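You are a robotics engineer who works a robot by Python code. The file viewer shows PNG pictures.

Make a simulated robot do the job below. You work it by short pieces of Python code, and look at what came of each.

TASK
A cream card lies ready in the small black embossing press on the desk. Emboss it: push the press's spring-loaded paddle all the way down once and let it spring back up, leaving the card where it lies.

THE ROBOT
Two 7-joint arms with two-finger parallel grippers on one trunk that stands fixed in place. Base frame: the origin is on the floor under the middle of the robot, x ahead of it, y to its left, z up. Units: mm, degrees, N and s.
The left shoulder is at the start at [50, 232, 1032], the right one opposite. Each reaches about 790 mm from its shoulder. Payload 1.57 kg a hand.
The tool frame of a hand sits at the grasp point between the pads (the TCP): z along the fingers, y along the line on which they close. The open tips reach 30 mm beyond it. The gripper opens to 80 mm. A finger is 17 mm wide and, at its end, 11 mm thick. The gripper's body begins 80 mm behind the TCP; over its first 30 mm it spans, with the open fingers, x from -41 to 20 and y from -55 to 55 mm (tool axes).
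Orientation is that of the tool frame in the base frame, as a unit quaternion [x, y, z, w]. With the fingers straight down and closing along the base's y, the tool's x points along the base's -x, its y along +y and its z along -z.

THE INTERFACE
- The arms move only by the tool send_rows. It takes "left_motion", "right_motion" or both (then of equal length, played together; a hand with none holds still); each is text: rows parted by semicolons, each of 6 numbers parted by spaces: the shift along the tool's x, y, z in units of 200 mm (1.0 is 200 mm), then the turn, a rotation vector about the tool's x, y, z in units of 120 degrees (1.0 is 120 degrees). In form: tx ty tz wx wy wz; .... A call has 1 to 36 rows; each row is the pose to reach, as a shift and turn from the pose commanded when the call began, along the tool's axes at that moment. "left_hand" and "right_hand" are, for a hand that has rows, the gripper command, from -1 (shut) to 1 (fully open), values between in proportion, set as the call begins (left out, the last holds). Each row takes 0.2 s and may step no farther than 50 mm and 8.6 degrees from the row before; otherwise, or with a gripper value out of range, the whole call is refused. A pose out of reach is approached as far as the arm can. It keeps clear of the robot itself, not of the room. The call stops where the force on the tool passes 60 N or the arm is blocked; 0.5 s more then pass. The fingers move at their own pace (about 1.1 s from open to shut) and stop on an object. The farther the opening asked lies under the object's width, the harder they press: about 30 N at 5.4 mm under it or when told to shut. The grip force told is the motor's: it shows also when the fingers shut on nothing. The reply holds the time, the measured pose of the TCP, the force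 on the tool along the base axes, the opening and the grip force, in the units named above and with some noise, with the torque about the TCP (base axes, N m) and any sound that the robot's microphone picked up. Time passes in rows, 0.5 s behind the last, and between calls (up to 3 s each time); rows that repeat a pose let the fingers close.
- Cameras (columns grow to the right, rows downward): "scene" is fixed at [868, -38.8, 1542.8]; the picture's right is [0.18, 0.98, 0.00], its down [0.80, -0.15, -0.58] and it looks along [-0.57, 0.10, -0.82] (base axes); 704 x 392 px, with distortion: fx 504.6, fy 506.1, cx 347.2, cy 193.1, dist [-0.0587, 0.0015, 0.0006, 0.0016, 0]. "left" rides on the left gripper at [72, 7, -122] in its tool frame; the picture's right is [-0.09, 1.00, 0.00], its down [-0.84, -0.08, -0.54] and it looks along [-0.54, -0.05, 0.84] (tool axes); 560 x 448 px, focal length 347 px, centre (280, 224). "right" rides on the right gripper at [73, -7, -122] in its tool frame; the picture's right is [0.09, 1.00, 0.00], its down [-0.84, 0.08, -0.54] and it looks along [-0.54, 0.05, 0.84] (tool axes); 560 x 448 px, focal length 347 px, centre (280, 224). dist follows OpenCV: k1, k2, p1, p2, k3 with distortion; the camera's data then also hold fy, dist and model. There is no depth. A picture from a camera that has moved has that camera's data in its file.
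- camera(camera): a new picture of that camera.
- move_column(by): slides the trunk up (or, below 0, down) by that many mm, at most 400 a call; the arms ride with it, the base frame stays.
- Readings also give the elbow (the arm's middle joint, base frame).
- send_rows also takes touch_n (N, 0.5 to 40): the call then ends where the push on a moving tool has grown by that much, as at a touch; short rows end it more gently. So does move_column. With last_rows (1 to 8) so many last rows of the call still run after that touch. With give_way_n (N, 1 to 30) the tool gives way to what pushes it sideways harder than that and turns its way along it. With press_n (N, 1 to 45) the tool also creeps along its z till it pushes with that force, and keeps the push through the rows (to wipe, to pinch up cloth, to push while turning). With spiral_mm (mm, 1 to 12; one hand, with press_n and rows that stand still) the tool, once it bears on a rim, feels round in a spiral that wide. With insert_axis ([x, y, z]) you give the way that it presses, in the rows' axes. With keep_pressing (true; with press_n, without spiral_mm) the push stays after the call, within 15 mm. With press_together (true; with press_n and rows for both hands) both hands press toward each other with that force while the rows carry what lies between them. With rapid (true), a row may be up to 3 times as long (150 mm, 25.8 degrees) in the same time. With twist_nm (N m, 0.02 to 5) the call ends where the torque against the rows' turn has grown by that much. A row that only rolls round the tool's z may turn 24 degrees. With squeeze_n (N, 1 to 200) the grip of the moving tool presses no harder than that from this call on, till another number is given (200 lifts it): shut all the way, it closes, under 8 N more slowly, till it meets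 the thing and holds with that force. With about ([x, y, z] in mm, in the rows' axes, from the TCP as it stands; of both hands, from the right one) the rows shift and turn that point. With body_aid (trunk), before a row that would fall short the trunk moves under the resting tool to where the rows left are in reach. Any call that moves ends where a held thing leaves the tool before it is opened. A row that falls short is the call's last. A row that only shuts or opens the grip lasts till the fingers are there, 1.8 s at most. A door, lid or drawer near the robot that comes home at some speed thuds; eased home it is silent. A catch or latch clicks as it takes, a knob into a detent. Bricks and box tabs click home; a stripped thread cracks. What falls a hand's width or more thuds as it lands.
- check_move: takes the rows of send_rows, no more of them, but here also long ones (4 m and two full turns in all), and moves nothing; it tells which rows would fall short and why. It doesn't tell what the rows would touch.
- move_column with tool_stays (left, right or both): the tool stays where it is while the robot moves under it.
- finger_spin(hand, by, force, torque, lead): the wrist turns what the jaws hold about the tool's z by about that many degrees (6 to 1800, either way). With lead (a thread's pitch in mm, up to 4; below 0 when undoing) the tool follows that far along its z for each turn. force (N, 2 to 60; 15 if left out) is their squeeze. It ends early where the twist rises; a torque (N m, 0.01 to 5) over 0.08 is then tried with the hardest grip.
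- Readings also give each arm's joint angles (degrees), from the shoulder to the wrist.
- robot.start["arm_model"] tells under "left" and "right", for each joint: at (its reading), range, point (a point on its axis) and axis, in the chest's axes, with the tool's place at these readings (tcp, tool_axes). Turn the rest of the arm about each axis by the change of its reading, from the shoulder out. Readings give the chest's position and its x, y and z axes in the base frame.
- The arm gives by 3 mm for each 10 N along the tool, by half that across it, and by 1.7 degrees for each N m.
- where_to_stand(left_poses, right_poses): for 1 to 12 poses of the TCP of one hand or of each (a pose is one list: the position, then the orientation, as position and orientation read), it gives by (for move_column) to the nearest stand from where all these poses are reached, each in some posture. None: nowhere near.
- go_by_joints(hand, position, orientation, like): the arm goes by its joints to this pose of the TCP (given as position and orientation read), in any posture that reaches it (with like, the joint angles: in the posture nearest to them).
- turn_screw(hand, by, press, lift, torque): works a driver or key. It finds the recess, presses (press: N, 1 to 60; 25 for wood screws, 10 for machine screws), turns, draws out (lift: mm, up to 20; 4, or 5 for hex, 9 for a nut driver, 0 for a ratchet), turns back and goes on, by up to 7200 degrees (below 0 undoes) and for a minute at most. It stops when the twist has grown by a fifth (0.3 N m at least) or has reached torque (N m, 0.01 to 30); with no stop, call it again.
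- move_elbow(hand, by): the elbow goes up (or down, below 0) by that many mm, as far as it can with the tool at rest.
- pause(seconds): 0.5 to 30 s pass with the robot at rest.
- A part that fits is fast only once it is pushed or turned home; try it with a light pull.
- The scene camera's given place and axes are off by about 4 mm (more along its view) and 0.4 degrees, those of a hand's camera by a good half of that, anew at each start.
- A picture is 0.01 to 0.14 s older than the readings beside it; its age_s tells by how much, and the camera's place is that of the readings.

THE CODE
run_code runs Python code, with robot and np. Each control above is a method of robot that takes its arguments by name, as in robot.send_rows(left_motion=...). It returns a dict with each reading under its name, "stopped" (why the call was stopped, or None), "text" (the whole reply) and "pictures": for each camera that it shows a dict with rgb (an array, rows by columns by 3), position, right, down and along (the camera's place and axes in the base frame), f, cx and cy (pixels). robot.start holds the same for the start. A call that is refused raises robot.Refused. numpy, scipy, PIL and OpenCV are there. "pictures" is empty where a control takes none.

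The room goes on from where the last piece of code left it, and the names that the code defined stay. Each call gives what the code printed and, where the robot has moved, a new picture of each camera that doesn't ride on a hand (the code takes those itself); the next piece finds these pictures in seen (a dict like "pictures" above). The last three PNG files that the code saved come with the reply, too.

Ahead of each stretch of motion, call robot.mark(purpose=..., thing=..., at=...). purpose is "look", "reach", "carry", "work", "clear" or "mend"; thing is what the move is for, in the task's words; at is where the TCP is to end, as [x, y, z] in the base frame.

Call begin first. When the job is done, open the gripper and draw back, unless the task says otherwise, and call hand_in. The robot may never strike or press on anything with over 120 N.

Request:
begin()

```text
The code runs in /workdir/runs/start0.
time_s: 0.0
left_position: [521.0, 225.5, 1053.6]
left_orientation: [-0.001, 1.0, -0.001, 0.001]
left_contact_force: [-0.6, -0.9, 0.3]
left_torque: [-0.04, 0.01, -0.02]
left_grip_width: 80.0
left_gripper_force: 0.1
left_joint angles: [113.2, 27.6, -83.7, 57.9, -80.7, 115.2, -146.4]
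left_elbow: [296.7, 351.4, 1138.4]
right_position: [448.9, -152.9, 1097.1]
right_orientation: [0.0, 1.0, 0.0, 0.0]
right_contact_force: [0.5, -0.1, -0.7]
right_torque: [0.0, -0.01, 0.0]
right_grip_width: 80.0
right_gripper_force: 0.0
right_joint angles: [122.3, 26.0, -86.0, 72.3, -65.9, 115.2, -127.2]
right_elbow: [282.0, -342.9, 1177.8]
trunk travel left (down, up): [-200.0, 243.0]
chest position: [-0.1, 0.8, 1031.7]
chest axes: [[1.0, 0.0, 0.0], [0.0, 1.0, 0.0], [0.0, 0.0, 1.0]]
at 0 s; pictures: scene
```

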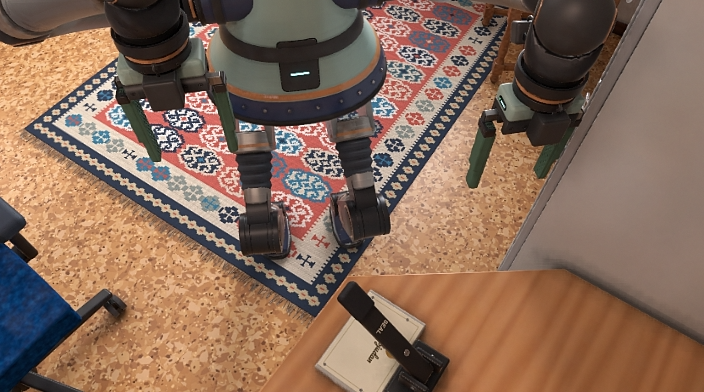

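```python
from PIL import Image
import json
print(robot.start.keys())
P={}
for c in ['scene','left','right']:
    r=robot.camera(camera=c)
    p=r['pictures'][c]; P[c]=p
    print(c,{k:v for k,v in p.items() if k!='rgb'})
Image.fromarray(P['left']['rgb']).resize((1120,896),Image.LANCZOS).save('l.png')
Image.fromarray(P['right']['rgb']).resize((1120,896),Image.LANCZOS).save('r.png')
Image.fromarray(P['scene']['rgb']).crop((290,252,480,392)).resize((1140,840),Image.LANCZOS).save('s.png')
print(robot.start['arm_model'])
```

```text
dict_keys(['stopped', 'text', 'time_s', 'left_position', 'left_orientation', 'left_contact_force', 'left_torque', 'left_grip_width', 'left_gripper_force', 'left_joint angles', 'left_elbow', 'right_position', 'right_orientation', 'right_contact_force', 'right_torque', 'right_grip_width', 'right_gripper_force', 'right_joint angles', 'right_elbow', 'trunk travel left (down, up)', 'chest position', 'chest axes', 'pictures', 'arm_model'])
scene {'position': array([ 868. ,  -38.8, 1542.8]), 'right': array([0.1805, 0.9836, 0.    ]), 'down': array([ 0.8042, -0.1476, -0.5757]), 'along': array([-0.5663,  0.1039, -0.8176]), 'f': 504.6, 'cx': 347.2, 'cy': 193.1, 'fy': 506.1, 'dist': array([-0.0587,  0.0015,  0.0006,  0.0016,  0.    ]), 'model': 'radial', 'age_s': 0.03}
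left {'position': array([ 449.7,  232.7, 1174.2]), 'right': array([ 9.170e-02,  9.958e-01, -5.000e-04]), 'down': array([ 0.837 , -0.0768,  0.5417]), 'along': array([ 0.5394, -0.0501, -0.8406]), 'f': 346.6, 'cx': 280.0, 'cy': 224.0, 'age_s': 0.053}
right {'position': array([ 375.9, -158.9, 1219.6]), 'right': array([-0.0911,  0.9958,  0.0016]), 'down': array([0.837 , 0.0756, 0.542 ]), 'along': array([ 0.5395,  0.0507, -0.8404]), 'f': 346.6, 'cx': 280.0, 'cy': 224.0, 'age_s': 0.031}
{'left': {'at': [113.21, 27.56, -83.67, 57.88, -80.73, 115.16, -146.42], 'range': [[-66.0, 170.0], [-23.0, 147.0], [-147.0, 147.0], [2.0, 144.0], [-164.0, 164.0], [-115.0, 115.0], [-172.0, 172.0]], 'point': [[50.0, 167.7, 0.0], [50.0, 232.1, 0.0], [122.0, 273.0, 30.9], [297.5, 350.7, 108.5], [376.1, 322.3, 150.2], [522.3, 225.3, 232.6], [522.3, 225.3, 177.6]], 'axis': [[0.0, -1.0, 0.0], [-0.3941, 0.0, 0.9191], [-0.8148, -0.4626, -0.3494], [0.4386, -0.0978, -0.8933], [-0.7543, 0.5003, -0.4251], [0.5528, 0.8333, -0.0002], [0.0002, 0.0001, 1.0]], 'slides': [False, False, False, False, False, False, False], 'tcp': [522.2, 225.3, 22.6], 'tool_axes': [[-1.0, -0.0003, 0.0002], [-0.0003, 1.0, -0.0001], [-0.0002, -0.0001, -1.0]]}, 'right': {'at': [122.34, 26.02, -86.0, 72.26, -65.94, 115.16, -127.23], 'range': [[-66.0, 170.0], [-23.0, 147.0], [-147.0, 147.0], [2.0, 144.0], [-164.0, 164.0], [-115.0, 115.0], [-172.0, 172.0]], 'point': [[50.0, -167.7, 0.0], [50.0, -232.1, 0.0], [117.1, -270.8, 42.5], [280.2, -343.3, 147.5], [342.7, -291.5, 193.6], [448.9, -151.9, 276.1], [448.9, -151.9, 221.1]], 'axis': [[0.0, -1.0, 0.0], [0.535, 0.0, -0.8449], [0.7592, -0.4386, 0.4808], [-0.5595, -0.0626, 0.8265], [0.548, 0.7202, 0.4255], [-0.7959, 0.6054, 0.0003], [0.0, 0.0005, -1.0]], 'slides': [False, False, False, False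, False, False, False], 'tcp': [448.9, -151.8, 66.1], 'tool_axes': [[-1.0, 0.0005, 0.0], [0.0005, 1.0, 0.0005], [0.0, 0.0005, -1.0]]}}
at 0 s; pictures: l.png, r.png, s.png
```

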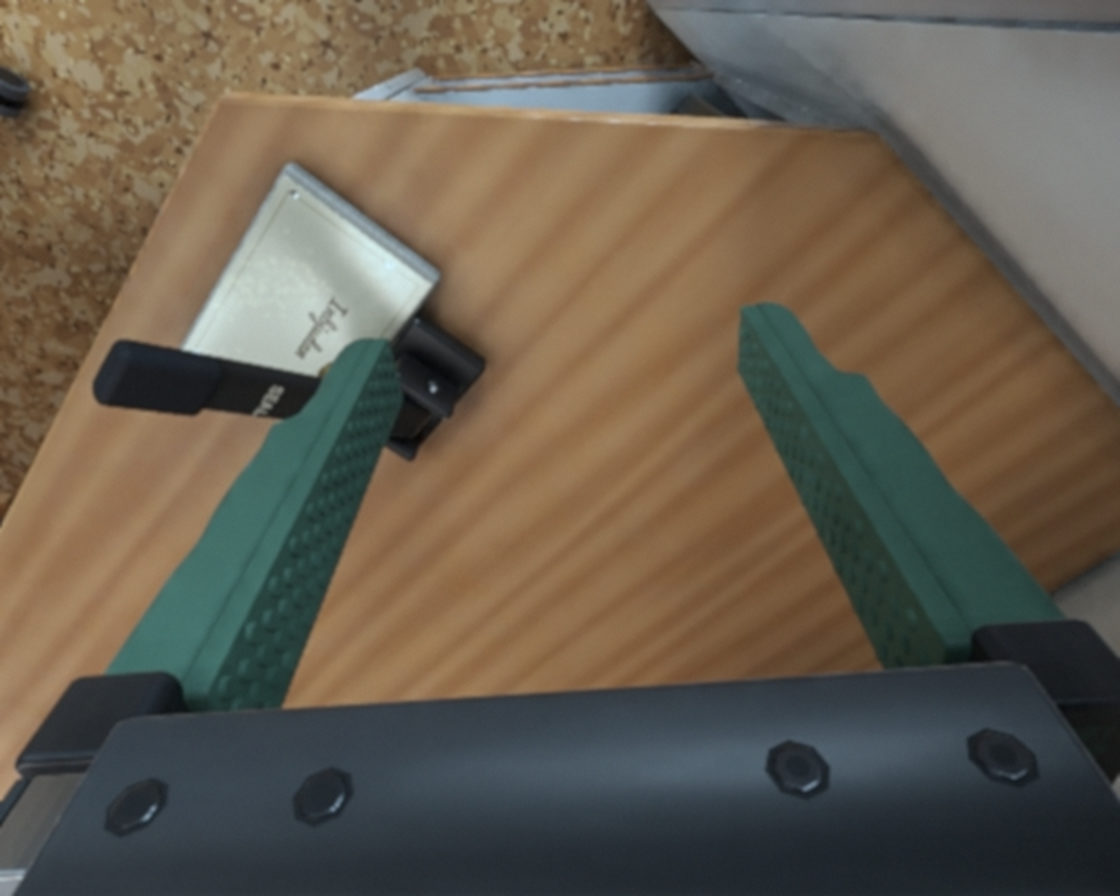

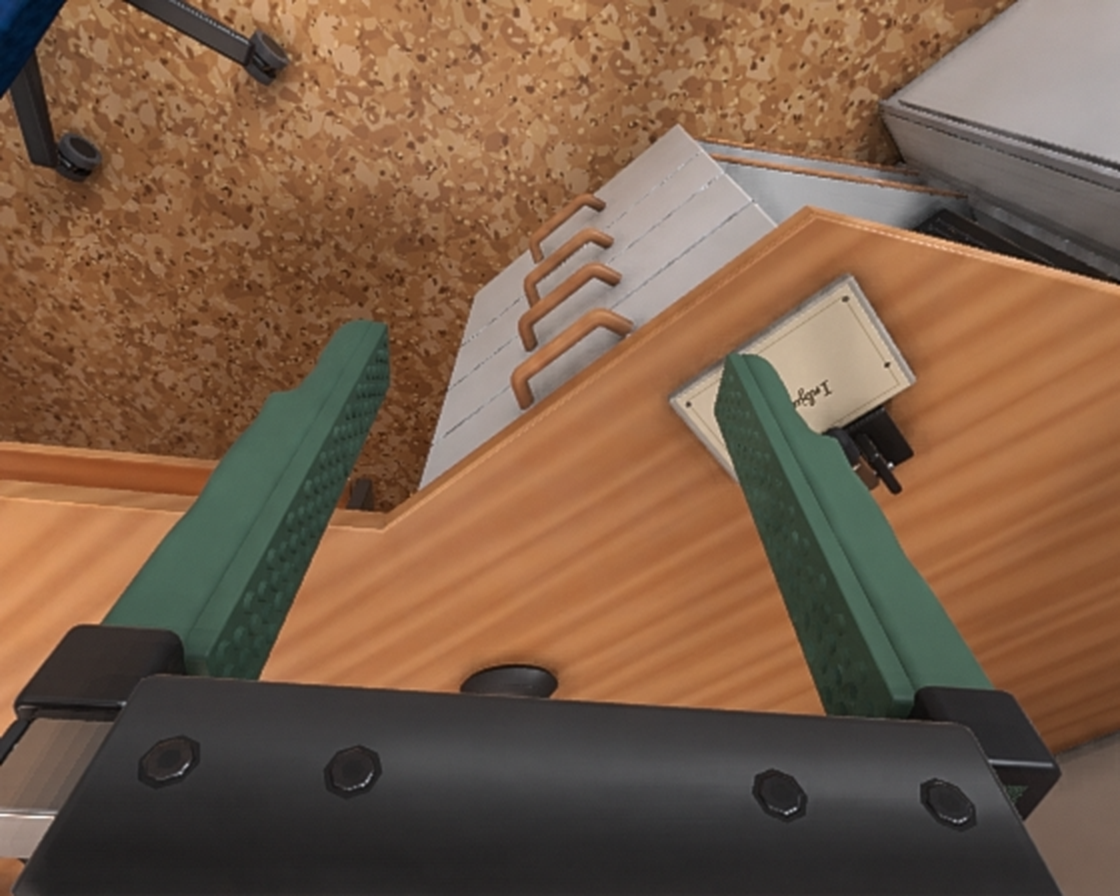

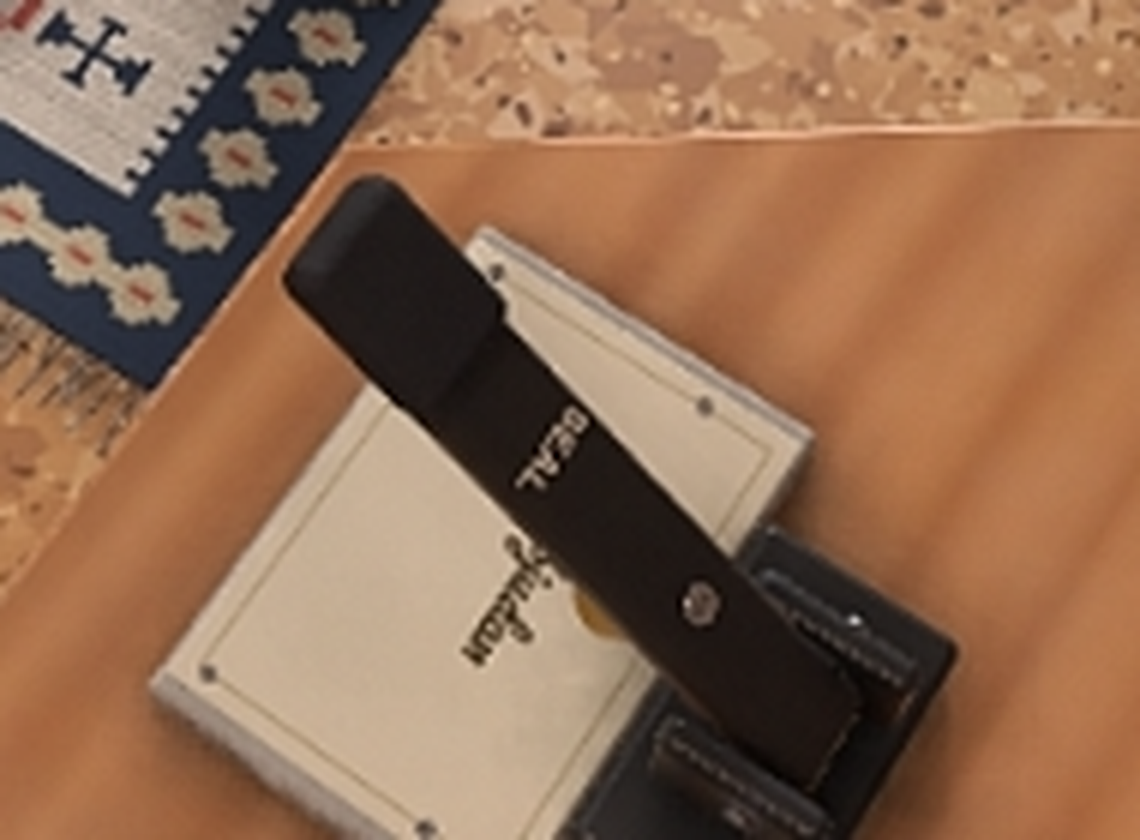

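```python
def crop(p,box,s,name,g=0.6):
    a=p['rgb'].astype(float)/255
    a=(a**g*255).astype(np.uint8)
    im=Image.fromarray(a).crop(box); im=im.resize((im.width*s,im.height*s),Image.BICUBIC); im.save(name)
def avg(c,n=6):
    ps=[robot.camera(camera=c)['pictures'][c] for i in range(n)]
    p=dict(ps[-1]); p['rgb']=np.mean([q['rgb'] for q in ps],axis=0).round().astype(np.uint8)
    for k in ['position','right','down','along']: p[k]=np.mean([q[k] for q in ps],axis=0)
    return p
for c in P: P[c]=avg(c)
crop(P['left'],(35,70,255,240),6,'l.png')
crop(P['right'],(320,120,480,260),7,'r.png')
crop(P['scene'],(300,262,460,392),8,'s.png')
```

```text
at 0 s; pictures: l.png, r.png, s.png
```

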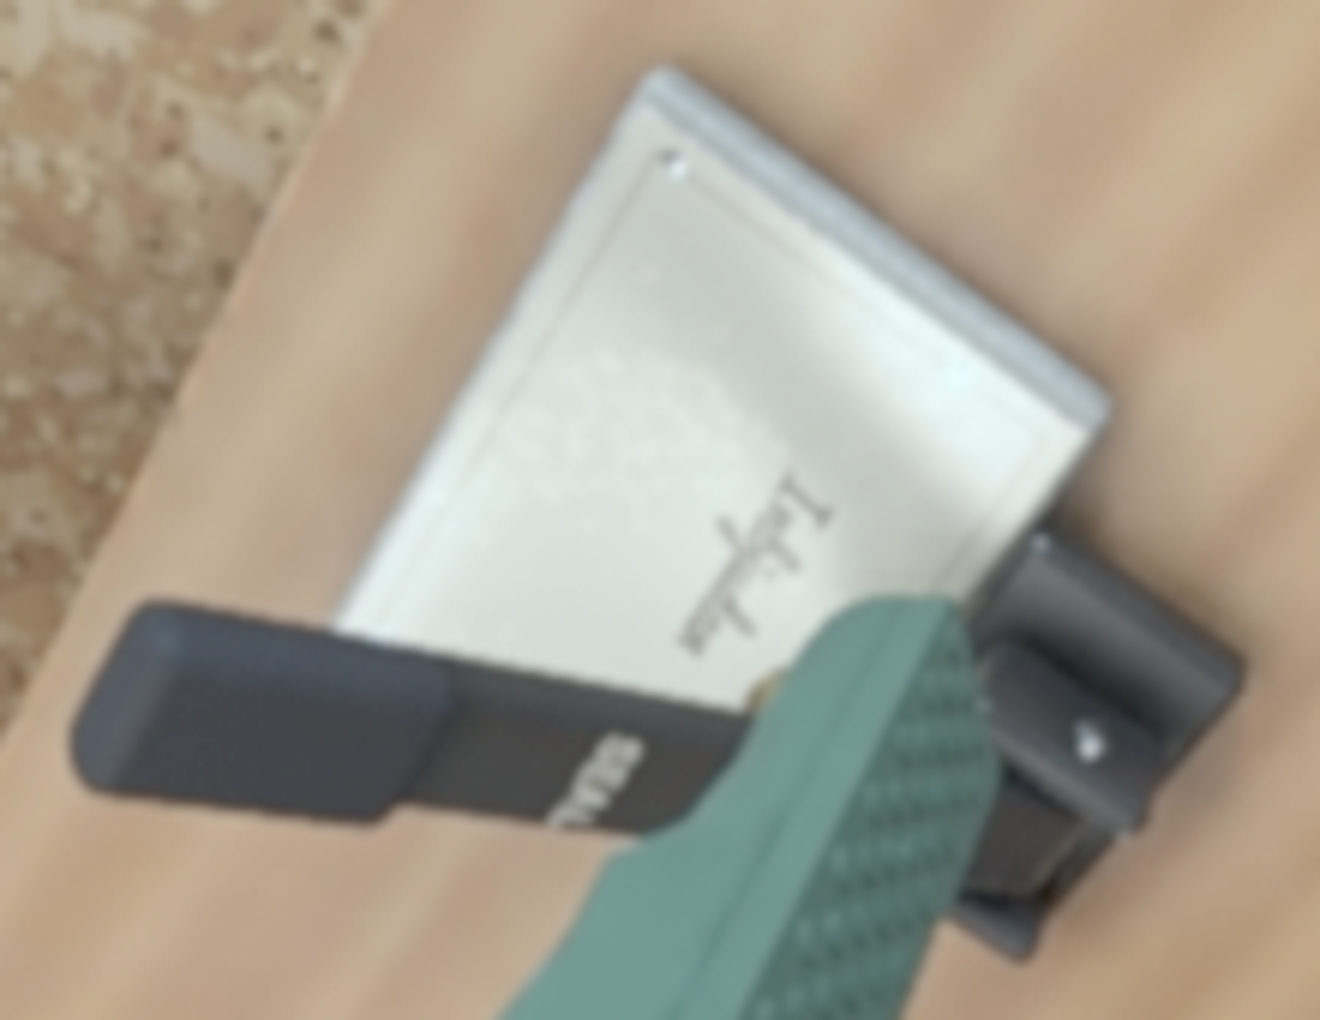

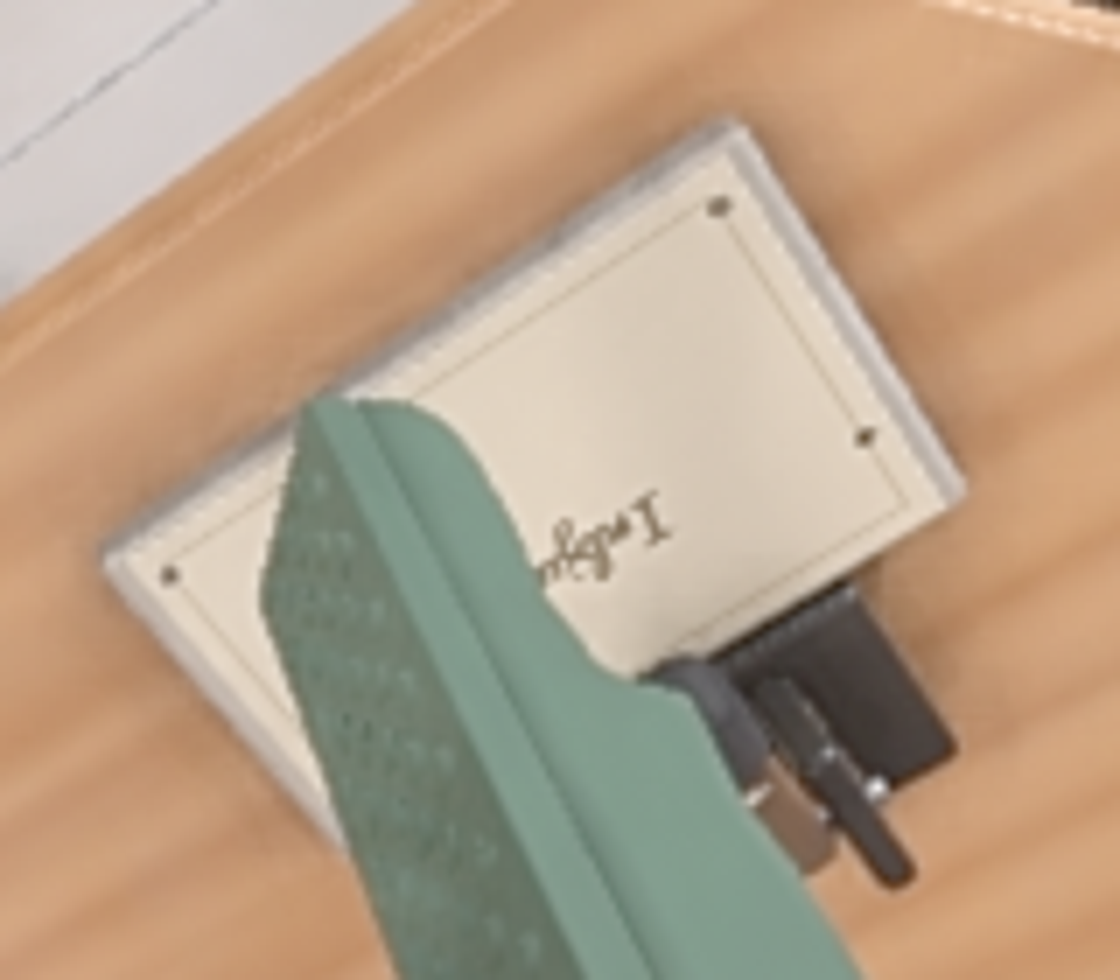

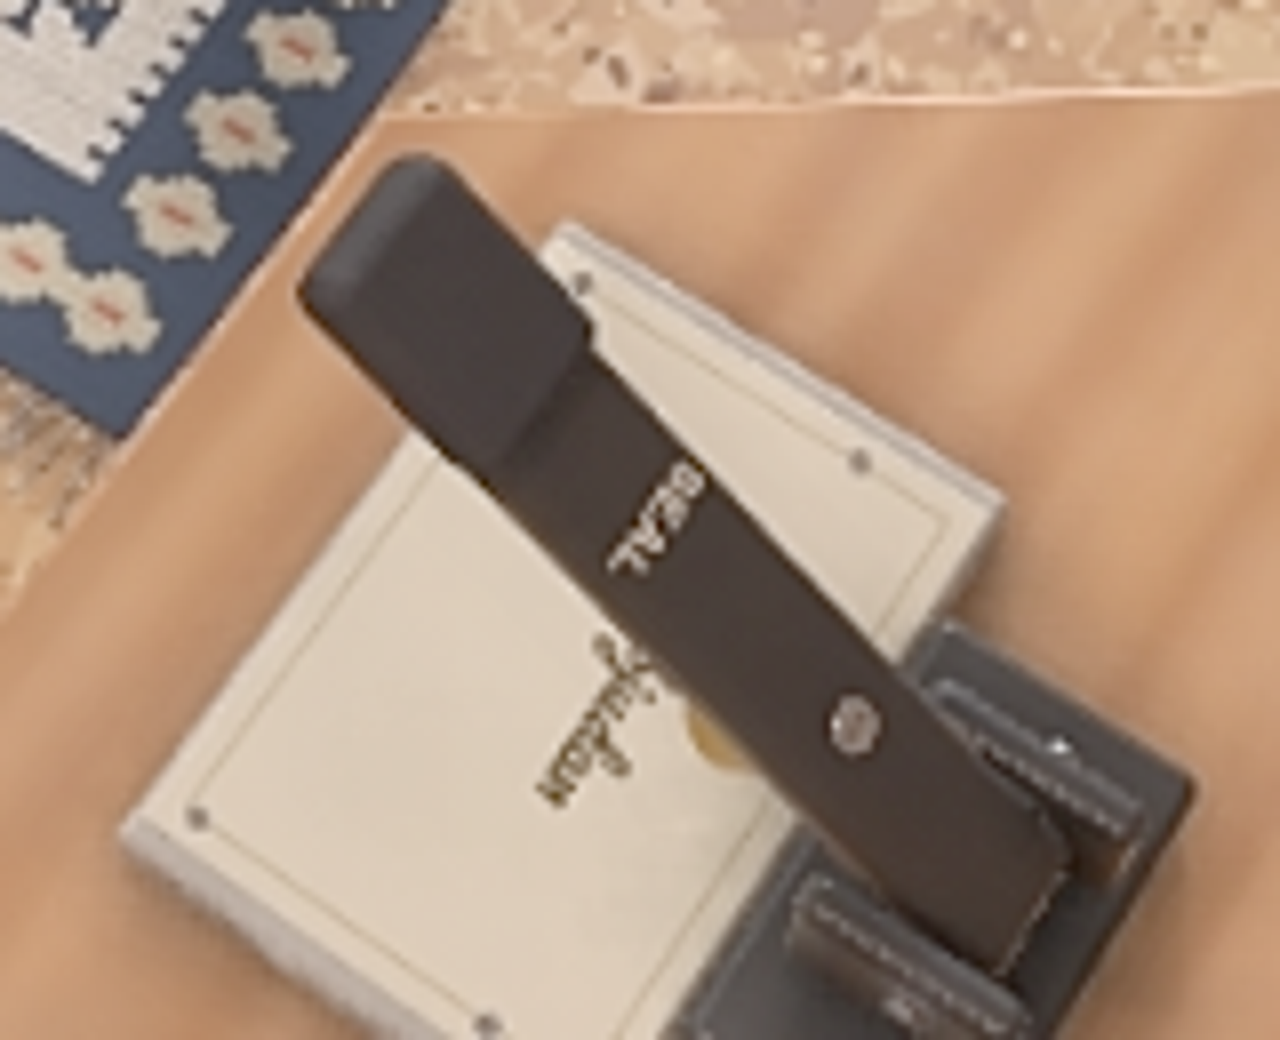

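```python
import cv2
def ray(p,u,v):
    if 'dist' in p:
        K=np.array([[p['f'],0,p['cx']],[0,p['fy'],p['cy']],[0,0,1]])
        x,y=cv2.undistortPoints(np.array([[[u,v]]],float),K,np.array(p['dist'])).ravel()
    else: x,y=(u-p['cx'])/p['f'],(v-p['cy'])/p['f']
    d=p['along']+x*p['right']+y*p['down']; return p['position'],d/np.linalg.norm(d)
def proj(p,X):
    d=np.array(X)-p['position']; c=np.array([d@p['right'],d@p['down'],d@p['along']])
    if 'dist' in p:
        K=np.array([[p['f'],0,p['cx']],[0,p['fy'],p['cy']],[0,0,1]])
        return cv2.projectPoints(c[None],np.zeros(3),np.zeros(3),K,np.array(p['dist']))[0].ravel()
    return np.array([p['cx']+p['f']*c[0]/c[2],p['cy']+p['f']*c[1]/c[2]])
def tri(rs):
    A=np.zeros((3,3));b=np.zeros(3)
    for o,d in rs:
        M=np.eye(3)-np.outer(d,d);A+=M;b+=M@o
    X=np.linalg.solve(A,b)
    return X,[round(float(np.linalg.norm(np.cross(X-o,d))),1) for o,d in rs]
L=lambda u,v:ray(P['left'],35+u/6-.5,70+v/6-.5)
R_=lambda u,v:ray(P['right'],320+u/7-.5,120+v/7-.5)
S=lambda u,v:ray(P['scene'],300+u/8-.5,262+v/8-.5)
pts={
'dot1':[L(672,162),R_(718,206),S(582,282)],
'dot2':[L(957,375),R_(865,436),S(860,461)],
'dot3':[R_(169,574),S(197,818)],
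'platecorner':[L(1110,410),R_(965,490),S(1003,500)],
'basecorner':[L(1243,675),R_(955,748),S(1195,785)],
'basecorner2':[L(1042,540),R_(850,590),S(948,625)],
'pin':[L(1088,742),R_(876,790),S(1060,745)],
'S':[L(622,750),S(688,478)],
'tipL':[L(155,615),S(420,162)],
'tipR':[L(85,770),S(308,292)],
'padendL':[L(450,680),S(590,335)],
'padendR':[L(380,820),S(470,460)],
'rearL':[L(1090,825),S(1070,860)],
'rearR':[L(1025,898),S(1000,975)],
'n':[L(685,645),S(550,797)],
'deskcorner':[ray(P['left'],111,47),ray(P['right'],404,104),S(380,120)],
}
X={}
for k,v in pts.items():
    X[k],e=tri(v);print(k,X[k].round(1),e)
```

```text
dot1 [533.3  63.9 742.3] [2.1, 3.4, 2.1]
dot2 [581.7 111.8 741.9] [2.6, 2.9, 2.6]
dot3 [630.3 -33.4 743.6] [1.2, 1.2]
platecorner [593.9 140.8 737.2] [2.8, 3.3, 1.6]
basecorner [658.5 161.2 740.3] [3.7, 3.4, 2.5]
basecorner2 [619.2 121.5 742.1] [2.0, 2.9, 1.9]
pin [655.  129.6 770. ] [1.5, 3.2, 3.2]
S [613.1  63.3 839.3] [1.2, 1.2]
tipL [562.8  22.8 883.5] [1.6, 1.6]
tipR [585.7   0.  885.2] [0.2, 0.2]
padendL [589.3  48.6 857.2] [2.2, 2.2]
padendR [611.6  25.1 859.2] [1.2, 1.2]
rearL [674.9 127.2 770.4] [1.8, 1.8]
rearR [692.9 108.6 769.9] [1.8, 1.8]
n [636.4  36.  740.2] [1.6, 1.6]
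deskcorner [478.7  29.9 719.5] [1.7, 4.5, 3.1]
at 0 s; pictures: none, as the robot has not moved
```

```python
from scipy.optimize import least_squares
from scipy.spatial.transform import Rotation as Rot, Slerp
cams=['scene','left','right']
def camof(o):
    return min(cams,key=lambda c:np.linalg.norm(P[c]['position']-o))
keys=list(pts)
wt={k:(1.0 if k.startswith('dot') or k in('S','n') else 0.35) for k in keys}
def res(x):
    out=[]
    for i,c in enumerate(cams):
        s=(3,0.3) if c=='scene' else (1.6,0.17)
        out+=list(x[6*i:6*i+3]/s[0])+list(x[6*i+3:6*i+6]/s[1])
    for j,k in enumerate(keys):
        Xp=x[18+3*j:21+3*j]
        for o,d in pts[k]:
            i=cams.index(camof(o))
            o2=o+x[6*i:6*i+3]; d2=Rot.from_rotvec(np.radians(x[6*i+3:6*i+6])).apply(d)
            out+=list(np.cross(Xp-o2,d2)/0.6*wt[k])
    return np.array(out)
x0=np.r_[np.zeros(18),np.concatenate([X[k] for k in keys])]
so=least_squares(res,x0); xb=so.x
print(xb[:18].reshape(3,6).round(2),so.cost)
XB={k:xb[18+3*j:21+3*j] for j,k in enumerate(keys)}
for k in keys: print(k,XB[k].round(1))
def onz(r,z,i=0):
    o,d=r;o=o+xb[6*i:6*i+3]; d=Rot.from_rotvec(np.radians(xb[6*i+3:6*i+6])).apply(d)
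    return o+d*(z-o[2])/d[2]
pin2=onz(S(908,1008),XB['pin'][2]);print('pin2',pin2)
lat=XB['dot1']-XB['dot3'];print('lat',np.degrees(np.arctan2(lat[1],lat[0])))
tip=(XB['tipL']+XB['tipR'])/2; rear=(XB['rearL']+XB['rearR'])/2
d=tip-rear;print('dir',np.degrees(np.arctan2(d[1],d[0])),np.degrees(np.arctan2(d[2],np.hypot(*d[:2]))))
H=(XB['pin']+pin2)/2;print('H',H)
```

```text
[[ 0.01 -0.11 -3.05 -0.14 -0.14  0.13]
 [ 1.29  0.45  0.65  0.04 -0.14  0.05]
 [-1.29 -0.42  0.22 -0.03  0.13  0.01]] 8.835942581876214
dot1 [534.6  63.1 738.4]
dot2 [583.1 111.2 738.4]
dot3 [631.2 -34.4 738. ]
platecorner [595.4 140.3 733.7]
basecorner [660.1 160.8 737.3]
basecorner2 [620.8 120.9 738.9]
pin [656.7 129.1 767.3]
S [616.1  61.6 837.3]
tipL [565.7  20.7 881.3]
tipR [588.7  -1.9 883.5]
padendL [592.3  46.7 855.1]
padendR [614.7  23.3 857.5]
rearL [677.9 125.8 768.7]
rearR [695.9 107.2 768.5]
n [639.5  34.3 738. ]
deskcorner [479.6  28.7 715.1]
pin2 [698.2861213   89.20748424 767.26372686]
lat 134.76563809012217
dir -135.66895226047265 36.589916988334394
H [677.47000092 109.17588419 767.26372686]
at 0 s; pictures: none, as the robot has not moved
```

```python
yaw=np.radians(-135.4); a=np.array([np.cos(yaw),np.sin(yaw),0]); ez=np.array([0,0,1.])
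Rg=np.column_stack([a,np.cross(-ez,a),-ez]); Rg_=Rot.from_matrix(Rg)
def tcp(th,r=157,h=9):
    t=np.radians(th)
    C=H+a*(r*np.cos(t)-h*np.sin(t))+ez*(r*np.sin(t)+h*np.cos(t))
    return C-7*a+30*ez
cmd={'p':np.array(robot.start['right_position'],float),'R':Rot.from_quat(robot.start['right_orientation'])}
def rows(poses):
    out=[]
    for p,R in poses:
        t=cmd['R'].inv().apply(p-cmd['p'])/200
        w=np.degrees((cmd['R'].inv()*R).as_rotvec())/120
        out.append(' '.join('%.5f'%v for v in np.r_[t,w]))
    return '; '.join(out)
hover=tcp(36.6)+ez*30
print(tcp(36.6),hover,tcp(0))
p0=cmd['p']; c1=np.array([hover[0]-15,hover[1]-20,hover[2]+90])
sl=Slerp([0,1],Rot.concatenate([cmd['R'],Rg_]))
N=12; way=[]
for i in range(1,N+1):
    u=i/N; s=u*u*(3-2*u)
    way.append(((1-s)**2*p0+2*s*(1-s)*c1+s*s*hover, sl(s)))
print(np.round([np.linalg.norm(way[i][0]-(way[i-1][0] if i else p0)) for i in range(N)]))
print(robot.check_move(right_motion=rows(way+[(tcp(t),Rg_) for t in (36,30,20,10,0,-5)]))['text'])
```

```text
[596.52950046  29.35770924 898.0963895 ] [596.52950046  29.35770924 928.0963895 ] [570.66609402   3.85292624 806.26372686]
[ 9. 24. 34. 39. 40. 38. 34. 28. 22. 16. 10.  4.]
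right hand would fall short: row 7, 8, 9, 10, 11, 12, 13, 14, 15, 16, 17, 18 (row 7: joint 7 at its end (1 is at the shoulder); short by 22.0 mm and 3.0 degrees; another posture of the arm reaches the last pose; with body_aid the robot looks for a place from which the rows are in reach)
at 0 s; pictures: scene
```

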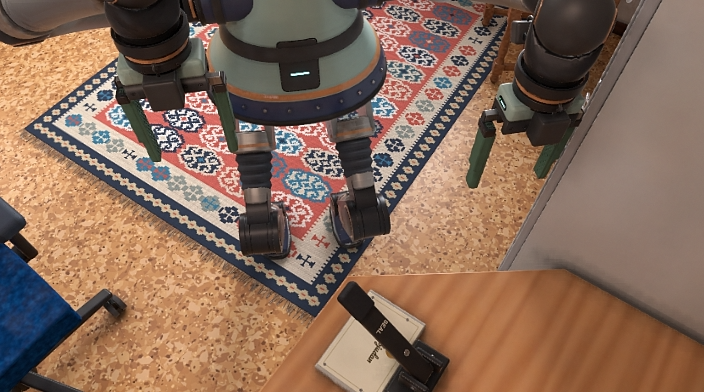

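```python
def mk(hand,dy):
    cmd['p']=np.array(robot.start[hand+'_position'],float);cmd['R']=Rot.from_quat(robot.start[hand+'_orientation'])
    Rg_=Rot.from_euler('z',dy,degrees=True)*Rot.from_matrix(Rg)
    p0=cmd['p']; dd=(p0-hover)*[1,1,0]; c1=hover+dd/np.linalg.norm(dd)*25+ez*80
    sl=Slerp([0,1],Rot.concatenate([cmd['R'],Rg_])); way=[]
    for i in range(1,N+1):
        u=i/N; s=u*u*(3-2*u)
        way.append(((1-s)**2*p0+2*s*(1-s)*c1+s*s*hover, sl(s)))
    return way,Rg_
for hand,dy in [('right',-90),('right',-45),('left',0),('left',-90)]:
    way,Rq=mk(hand,dy)
    print(hand,dy,robot.check_move(**{hand+'_motion':rows(way+[(tcp(t),Rq) for t in (36,30,20,10,0,-5)])})['text'])
```

```text
right -90 right hand would fall short: row 7, 8, 9, 10, 11, 12, 13, 14, 15 (row 7: the arm is stretched; short by 17.0 mm and 3.0 degrees; another posture of the arm reaches the last pose; with body_aid the robot looks for a place from which the rows are in reach)
right -45 right hand would fall short: row 7, 8, 9, 10, 11, 12, 13, 14, 15 (row 7: the arm is stretched; short by 17.0 mm and 0.0 degrees; another posture of the arm reaches the last pose; with body_aid the robot looks for a place from which the rows are in reach)
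left 0 left hand would fall short: row 8, 9, 10, 11, 12, 13, 14 (row 8: joint 4 at its end (1 is at the shoulder); short by 17.0 mm and 4.0 degrees; another posture of the arm reaches the last pose; with body_aid the robot looks for a place from which the rows are in reach)
left -90 left hand would fall short: row 7, 8, 9, 10, 11, 12, 13, 14, 15, 16, 17, 18 (row 7: joint 7 at its end (1 is at the shoulder); short by 22.0 mm and 4.0 degrees; another posture of the arm reaches the last pose; with body_aid the robot looks for a place from which the rows are in reach)
at 0 s; pictures: scene
```

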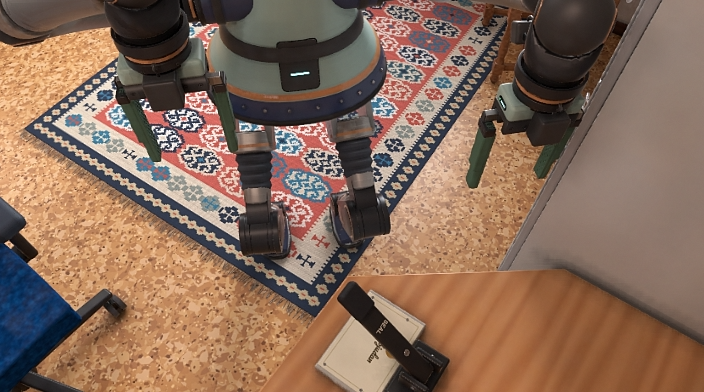

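```python
def Rof(dy,tilt):
    # dy: yaw off the paddle's line; tilt: fingers lean forward, about the tool's y
    return Rot.from_euler('z',dy,degrees=True)*Rot.from_matrix(Rg)*Rot.from_euler('y',-tilt,degrees=True)
def Cpt(th,r=157,h=9):
    t=np.radians(th)
    return H+a*(r*np.cos(t)-h*np.sin(t))+ez*(r*np.sin(t)+h*np.cos(t))
def tcp2(th,R,off=(7,0,30),**k): return Cpt(th,**k)-R.apply(off)
def mk(hand,R):
    cmd['p']=np.array(robot.start[hand+'_position'],float);cmd['R']=Rot.from_quat(robot.start[hand+'_orientation'])
    hover=tcp2(36.6,R)+30*ez
    p0=cmd['p']; dd=(p0-hover)*[1,1,0]; c1=hover+dd/np.linalg.norm(dd)*40+ez*60
    sl=Slerp([0,1],Rot.concatenate([cmd['R'],R])); way=[]
    for i in range(1,N+1):
        u=i/N; s=u*u*(3-2*u)
        way.append(((1-s)**2*p0+2*s*(1-s)*c1+s*s*hover, sl(s)))
    return way
print(Rof(0,20).as_matrix().round(2))
for hand in ['right','left']:
  for dy in [0,-15,-30,-45]:
    for tilt in [10,15,20,25]:
        Rq=Rof(dy,tilt); way=mk(hand,Rq)
        print(hand,dy,tilt,robot.check_move(**{hand+'_motion':rows(way+[(tcp2(t,Rq),Rq) for t in (36,30,20,10,0,-5)])})['text'][:170])
```

```text
[[-0.67 -0.7   0.24]
 [-0.66  0.71  0.24]
 [-0.34  0.   -0.94]]
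right 0 10 right hand would fall short: row 9, 10, 11, 12, 13, 14, 15, 16, 17, 18 (row 9: joint 7 at its end (1 is at the shoulder); short by 16.0 mm and 4.0 degrees; another postur
right 0 15 right hand would fall short: row 10, 11, 12, 13, 14 (row 10: joint 7 at its end (1 is at the shoulder); short by 11.0 mm and 3.0 degrees; another posture of the arm reach
right 0 20 right hand would fall short: row 11, 12, 13 (row 11: joint 7 at its end (1 is at the shoulder); short by 3.0 mm and 1.0 degrees; another posture of the arm reaches the la
right 0 25 every row is in reach
right -15 10 every row is in reach
right -15 15 every row is in reach
right -15 20 every row is in reach
right -15 25 every row is in reach
right -30 10 every row is in reach
right -30 15 every row is in reach
right -30 20 every row is in reach
right -30 25 every row is in reach
right -45 10 every row is in reach
right -45 15 every row is in reach
right -45 20 every row is in reach
right -45 25 every row is in reach
left 0 10 every row is in reach
left 0 15 every row is in reach
left 0 20 every row is in reach
left 0 25 every row is in reach
left -15 10 every row is in reach
left -15 15 every row is in reach
left -15 20 every row is in reach
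left -15 25 every row is in reach
left -30 10 every row is in reach
left -30 15 every row is in reach
left -30 20 every row is in reach
left -30 25 every row is in reach
left -45 10 every row is in reach
left -45 15 every row is in reach
left -45 20 every row is in reach
left -45 25 every row is in reach
at 0 s; pictures: scene
```

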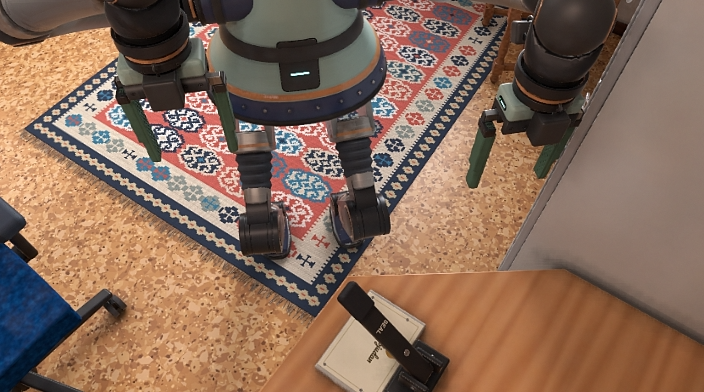

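```python
Rq=Rof(-20,15); way=mk('right',Rq)
chk=robot.check_move(right_motion=rows(way+[(tcp2(t,Rq),Rq) for t in (36,30,20,10,0,-5)]))['text'];print(chk)
def go(poses,**k):
    r=robot.send_rows(right_motion=rows(poses),**k)
    if not r['stopped']: cmd['p'],cmd['R']=poses[-1]
    print(r['text']); return r
if 'every row' in chk:
    robot.mark(purpose='reach',thing="embossing press's paddle",at=[float(v) for v in way[-1][0]])
    r=go(way,right_hand=-1)
    print(way[-1][0],Rq.as_quat())
    P1={c:avg(c) for c in cams}
    crop(P1['right'],(0,0,560,448),2,'r.png',0.7)
    crop(P1['left'],(0,50,280,274),4,'l.png',0.7)
    crop(P1['scene'],(240,200,480,392),5,'s.png',0.7)
```

```text
every row is in reach
time_s: 2.9
left_position: [521.0, 225.5, 1053.6]
left_orientation: [-0.001, 1.0, -0.001, 0.001]
left_contact_force: [-0.7, -0.1, -0.4]
left_torque: [0.04, 0.01, -0.01]
left_grip_width: 80.0
left_gripper_force: 0.2
left_joint angles: [113.1, 27.7, -83.7, 58.1, -80.7, 115.1, -146.3]
left_elbow: [294.9, 352.8, 1142.5]
right_position: [588.7, 26.3, 929.8]
right_orientation: [-0.211, 0.969, 0.028, 0.126]
right_contact_force: [-0.7, -0.1, -0.2]
right_torque: [-0.01, 0.0, 0.0]
right_grip_width: 0.1
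right_gripper_force: 20.3
right_joint angles: [104.3, -4.2, -97.1, 43.0, -80.0, 81.3, -157.4]
right_elbow: [335.5, -191.1, 1099.3]
right joints allow a turn about the tool's z of: [330.0, -10.0]
trunk travel left (down, up): [-200.0, 243.0]
chest position: [-0.4, 1.4, 1031.9]
chest axes: [[1.0, 0.0, 0.0001], [0.0, 1.0, -0.0001], [-0.0001, 0.0001, 1.0]]
[590.63327197  24.02507053 928.88589761] [-0.21120788  0.96868681  0.02780605  0.12753004]
at 3 s; pictures: scene, r.png, l.png, s.png
```

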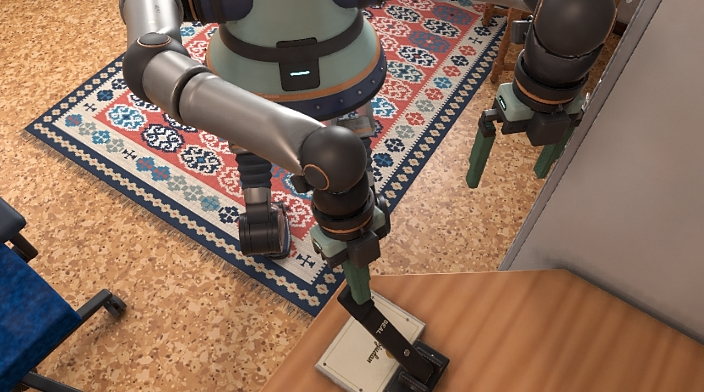

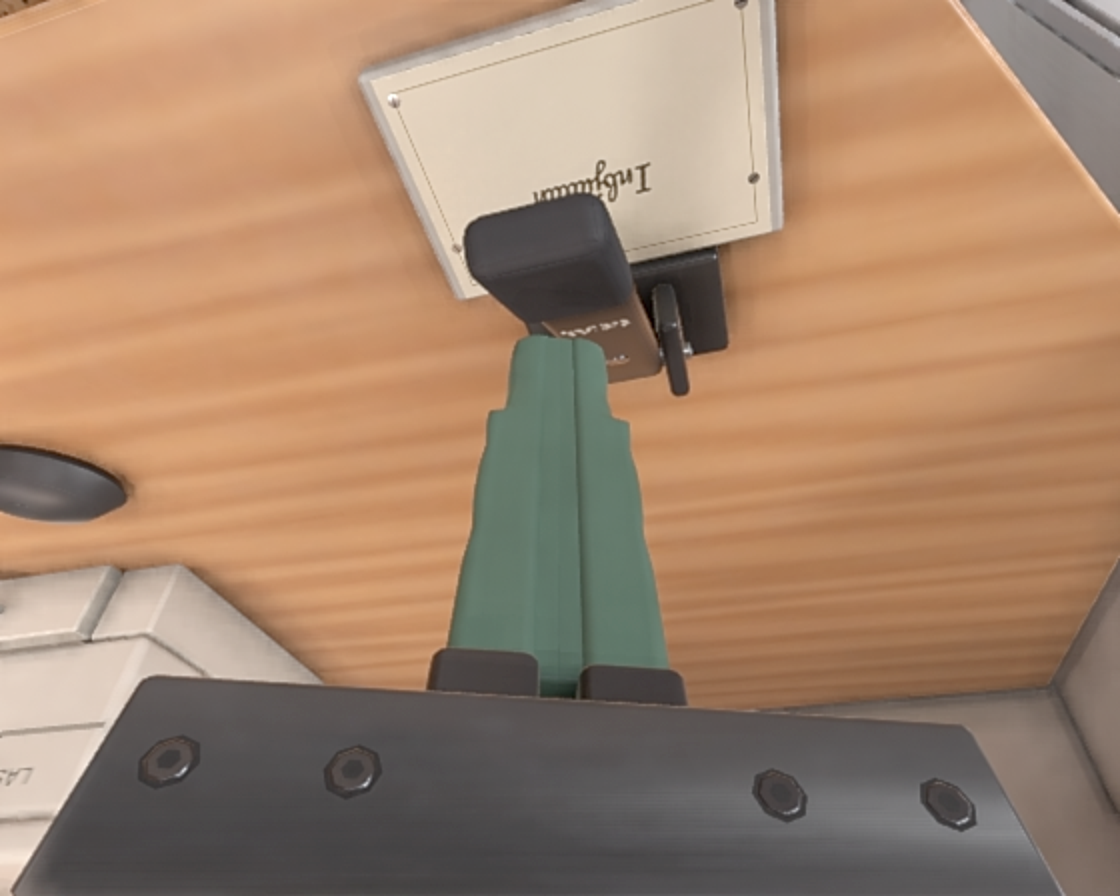

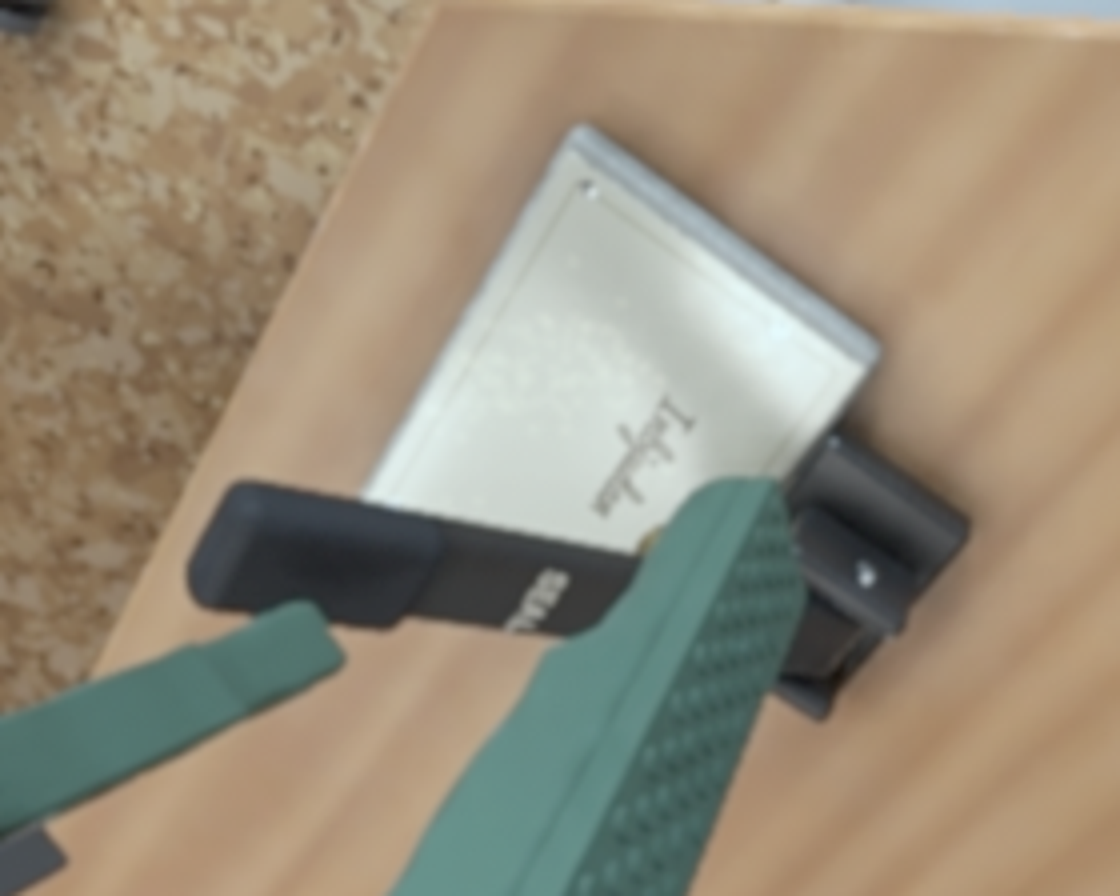

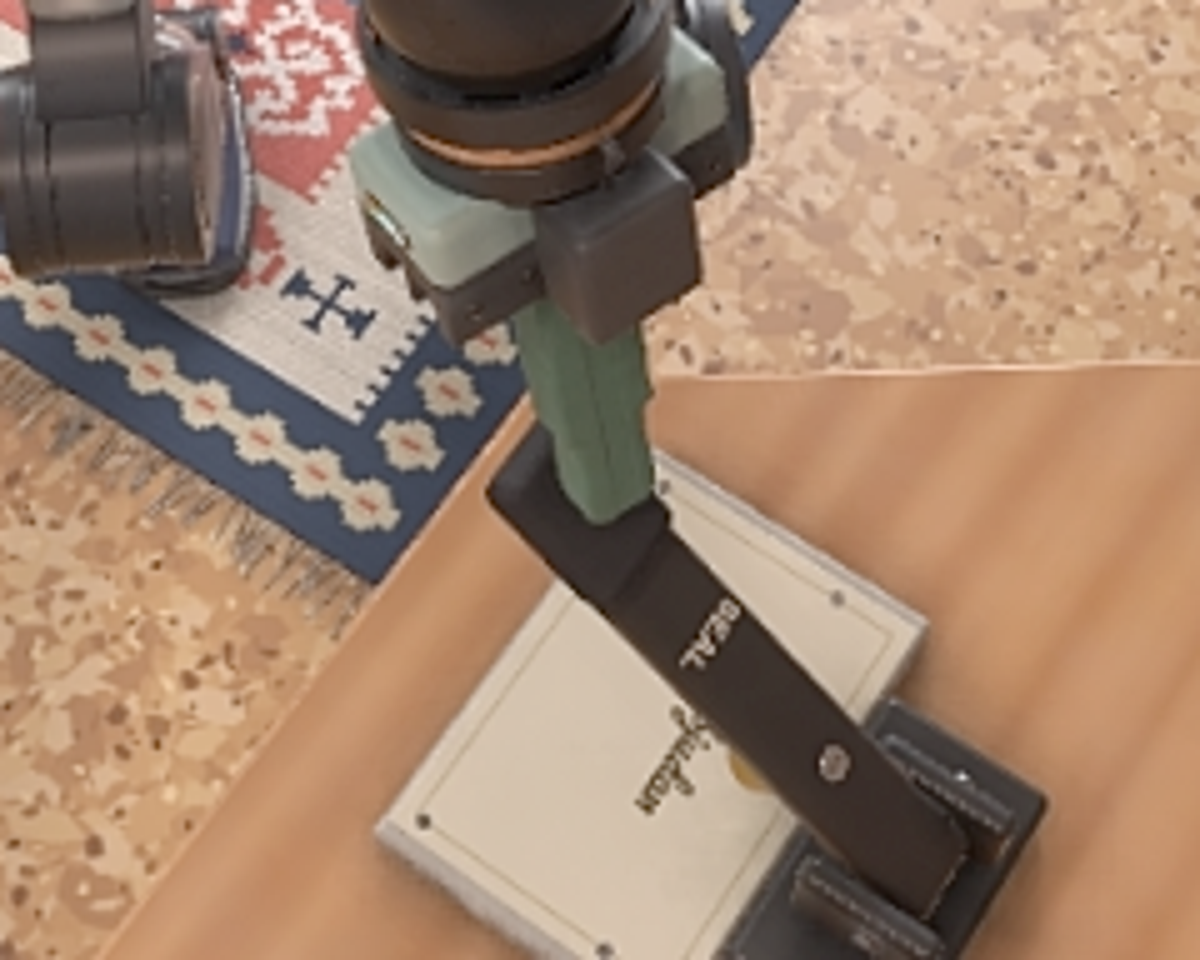

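```python
from PIL import ImageDraw
b=np.cross(ez,a)
def overlay(p,box,s,name,th,extra=[]):
    crop(p,box,s,name,0.65); im=Image.open(name); d=ImageDraw.Draw(im)
    f=lambda X:tuple((proj(p,X)+.5-np.array(box[:2]))*s)
    for h,col in((9,'red'),(-4,'yellow')):
        q=[Cpt(th,r,h)+b*w for r,w in((136,-17),(183,-17),(183,17),(136,17),(136,-17))]
        d.line([f(x) for x in q],fill=col)
    for X_ in [XB['dot1'],XB['dot2'],XB['dot3'],XB['pin'],XB['S'],Cpt(th)]+extra:
        u,v=f(X_); d.ellipse((u-4,v-4,u+4,v+4),outline='cyan')
    im.save(name)
pm=np.array(r['right_position']);Rm=Rot.from_quat(r['right_orientation'])
ft=[pm+Rm.apply([8.5,y,30]) for y in(-8,0,8)]
overlay(P1['right'],(170,0,410,220),5,'r.png',36.6,ft)
overlay(P1['left'],(20,70,260,260),5,'l.png',36.6,ft)
overlay(P1['scene'],(300,262,460,392),7,'s.png',36.6,ft)
print([(round((x-H)@a,1),round((x-H)@b,1),round(x[2],1)) for x in ft], (tip-H)@b)
```

```text
[(np.float64(124.6), np.float64(4.0), np.float64(898.6)), (np.float64(121.9), np.float64(-3.5), np.float64(898.6)), (np.float64(119.2), np.float64(-11.1), np.float64(898.6))] 0.6394659225174476
at 3 s; pictures: r.png, l.png, s.png
```

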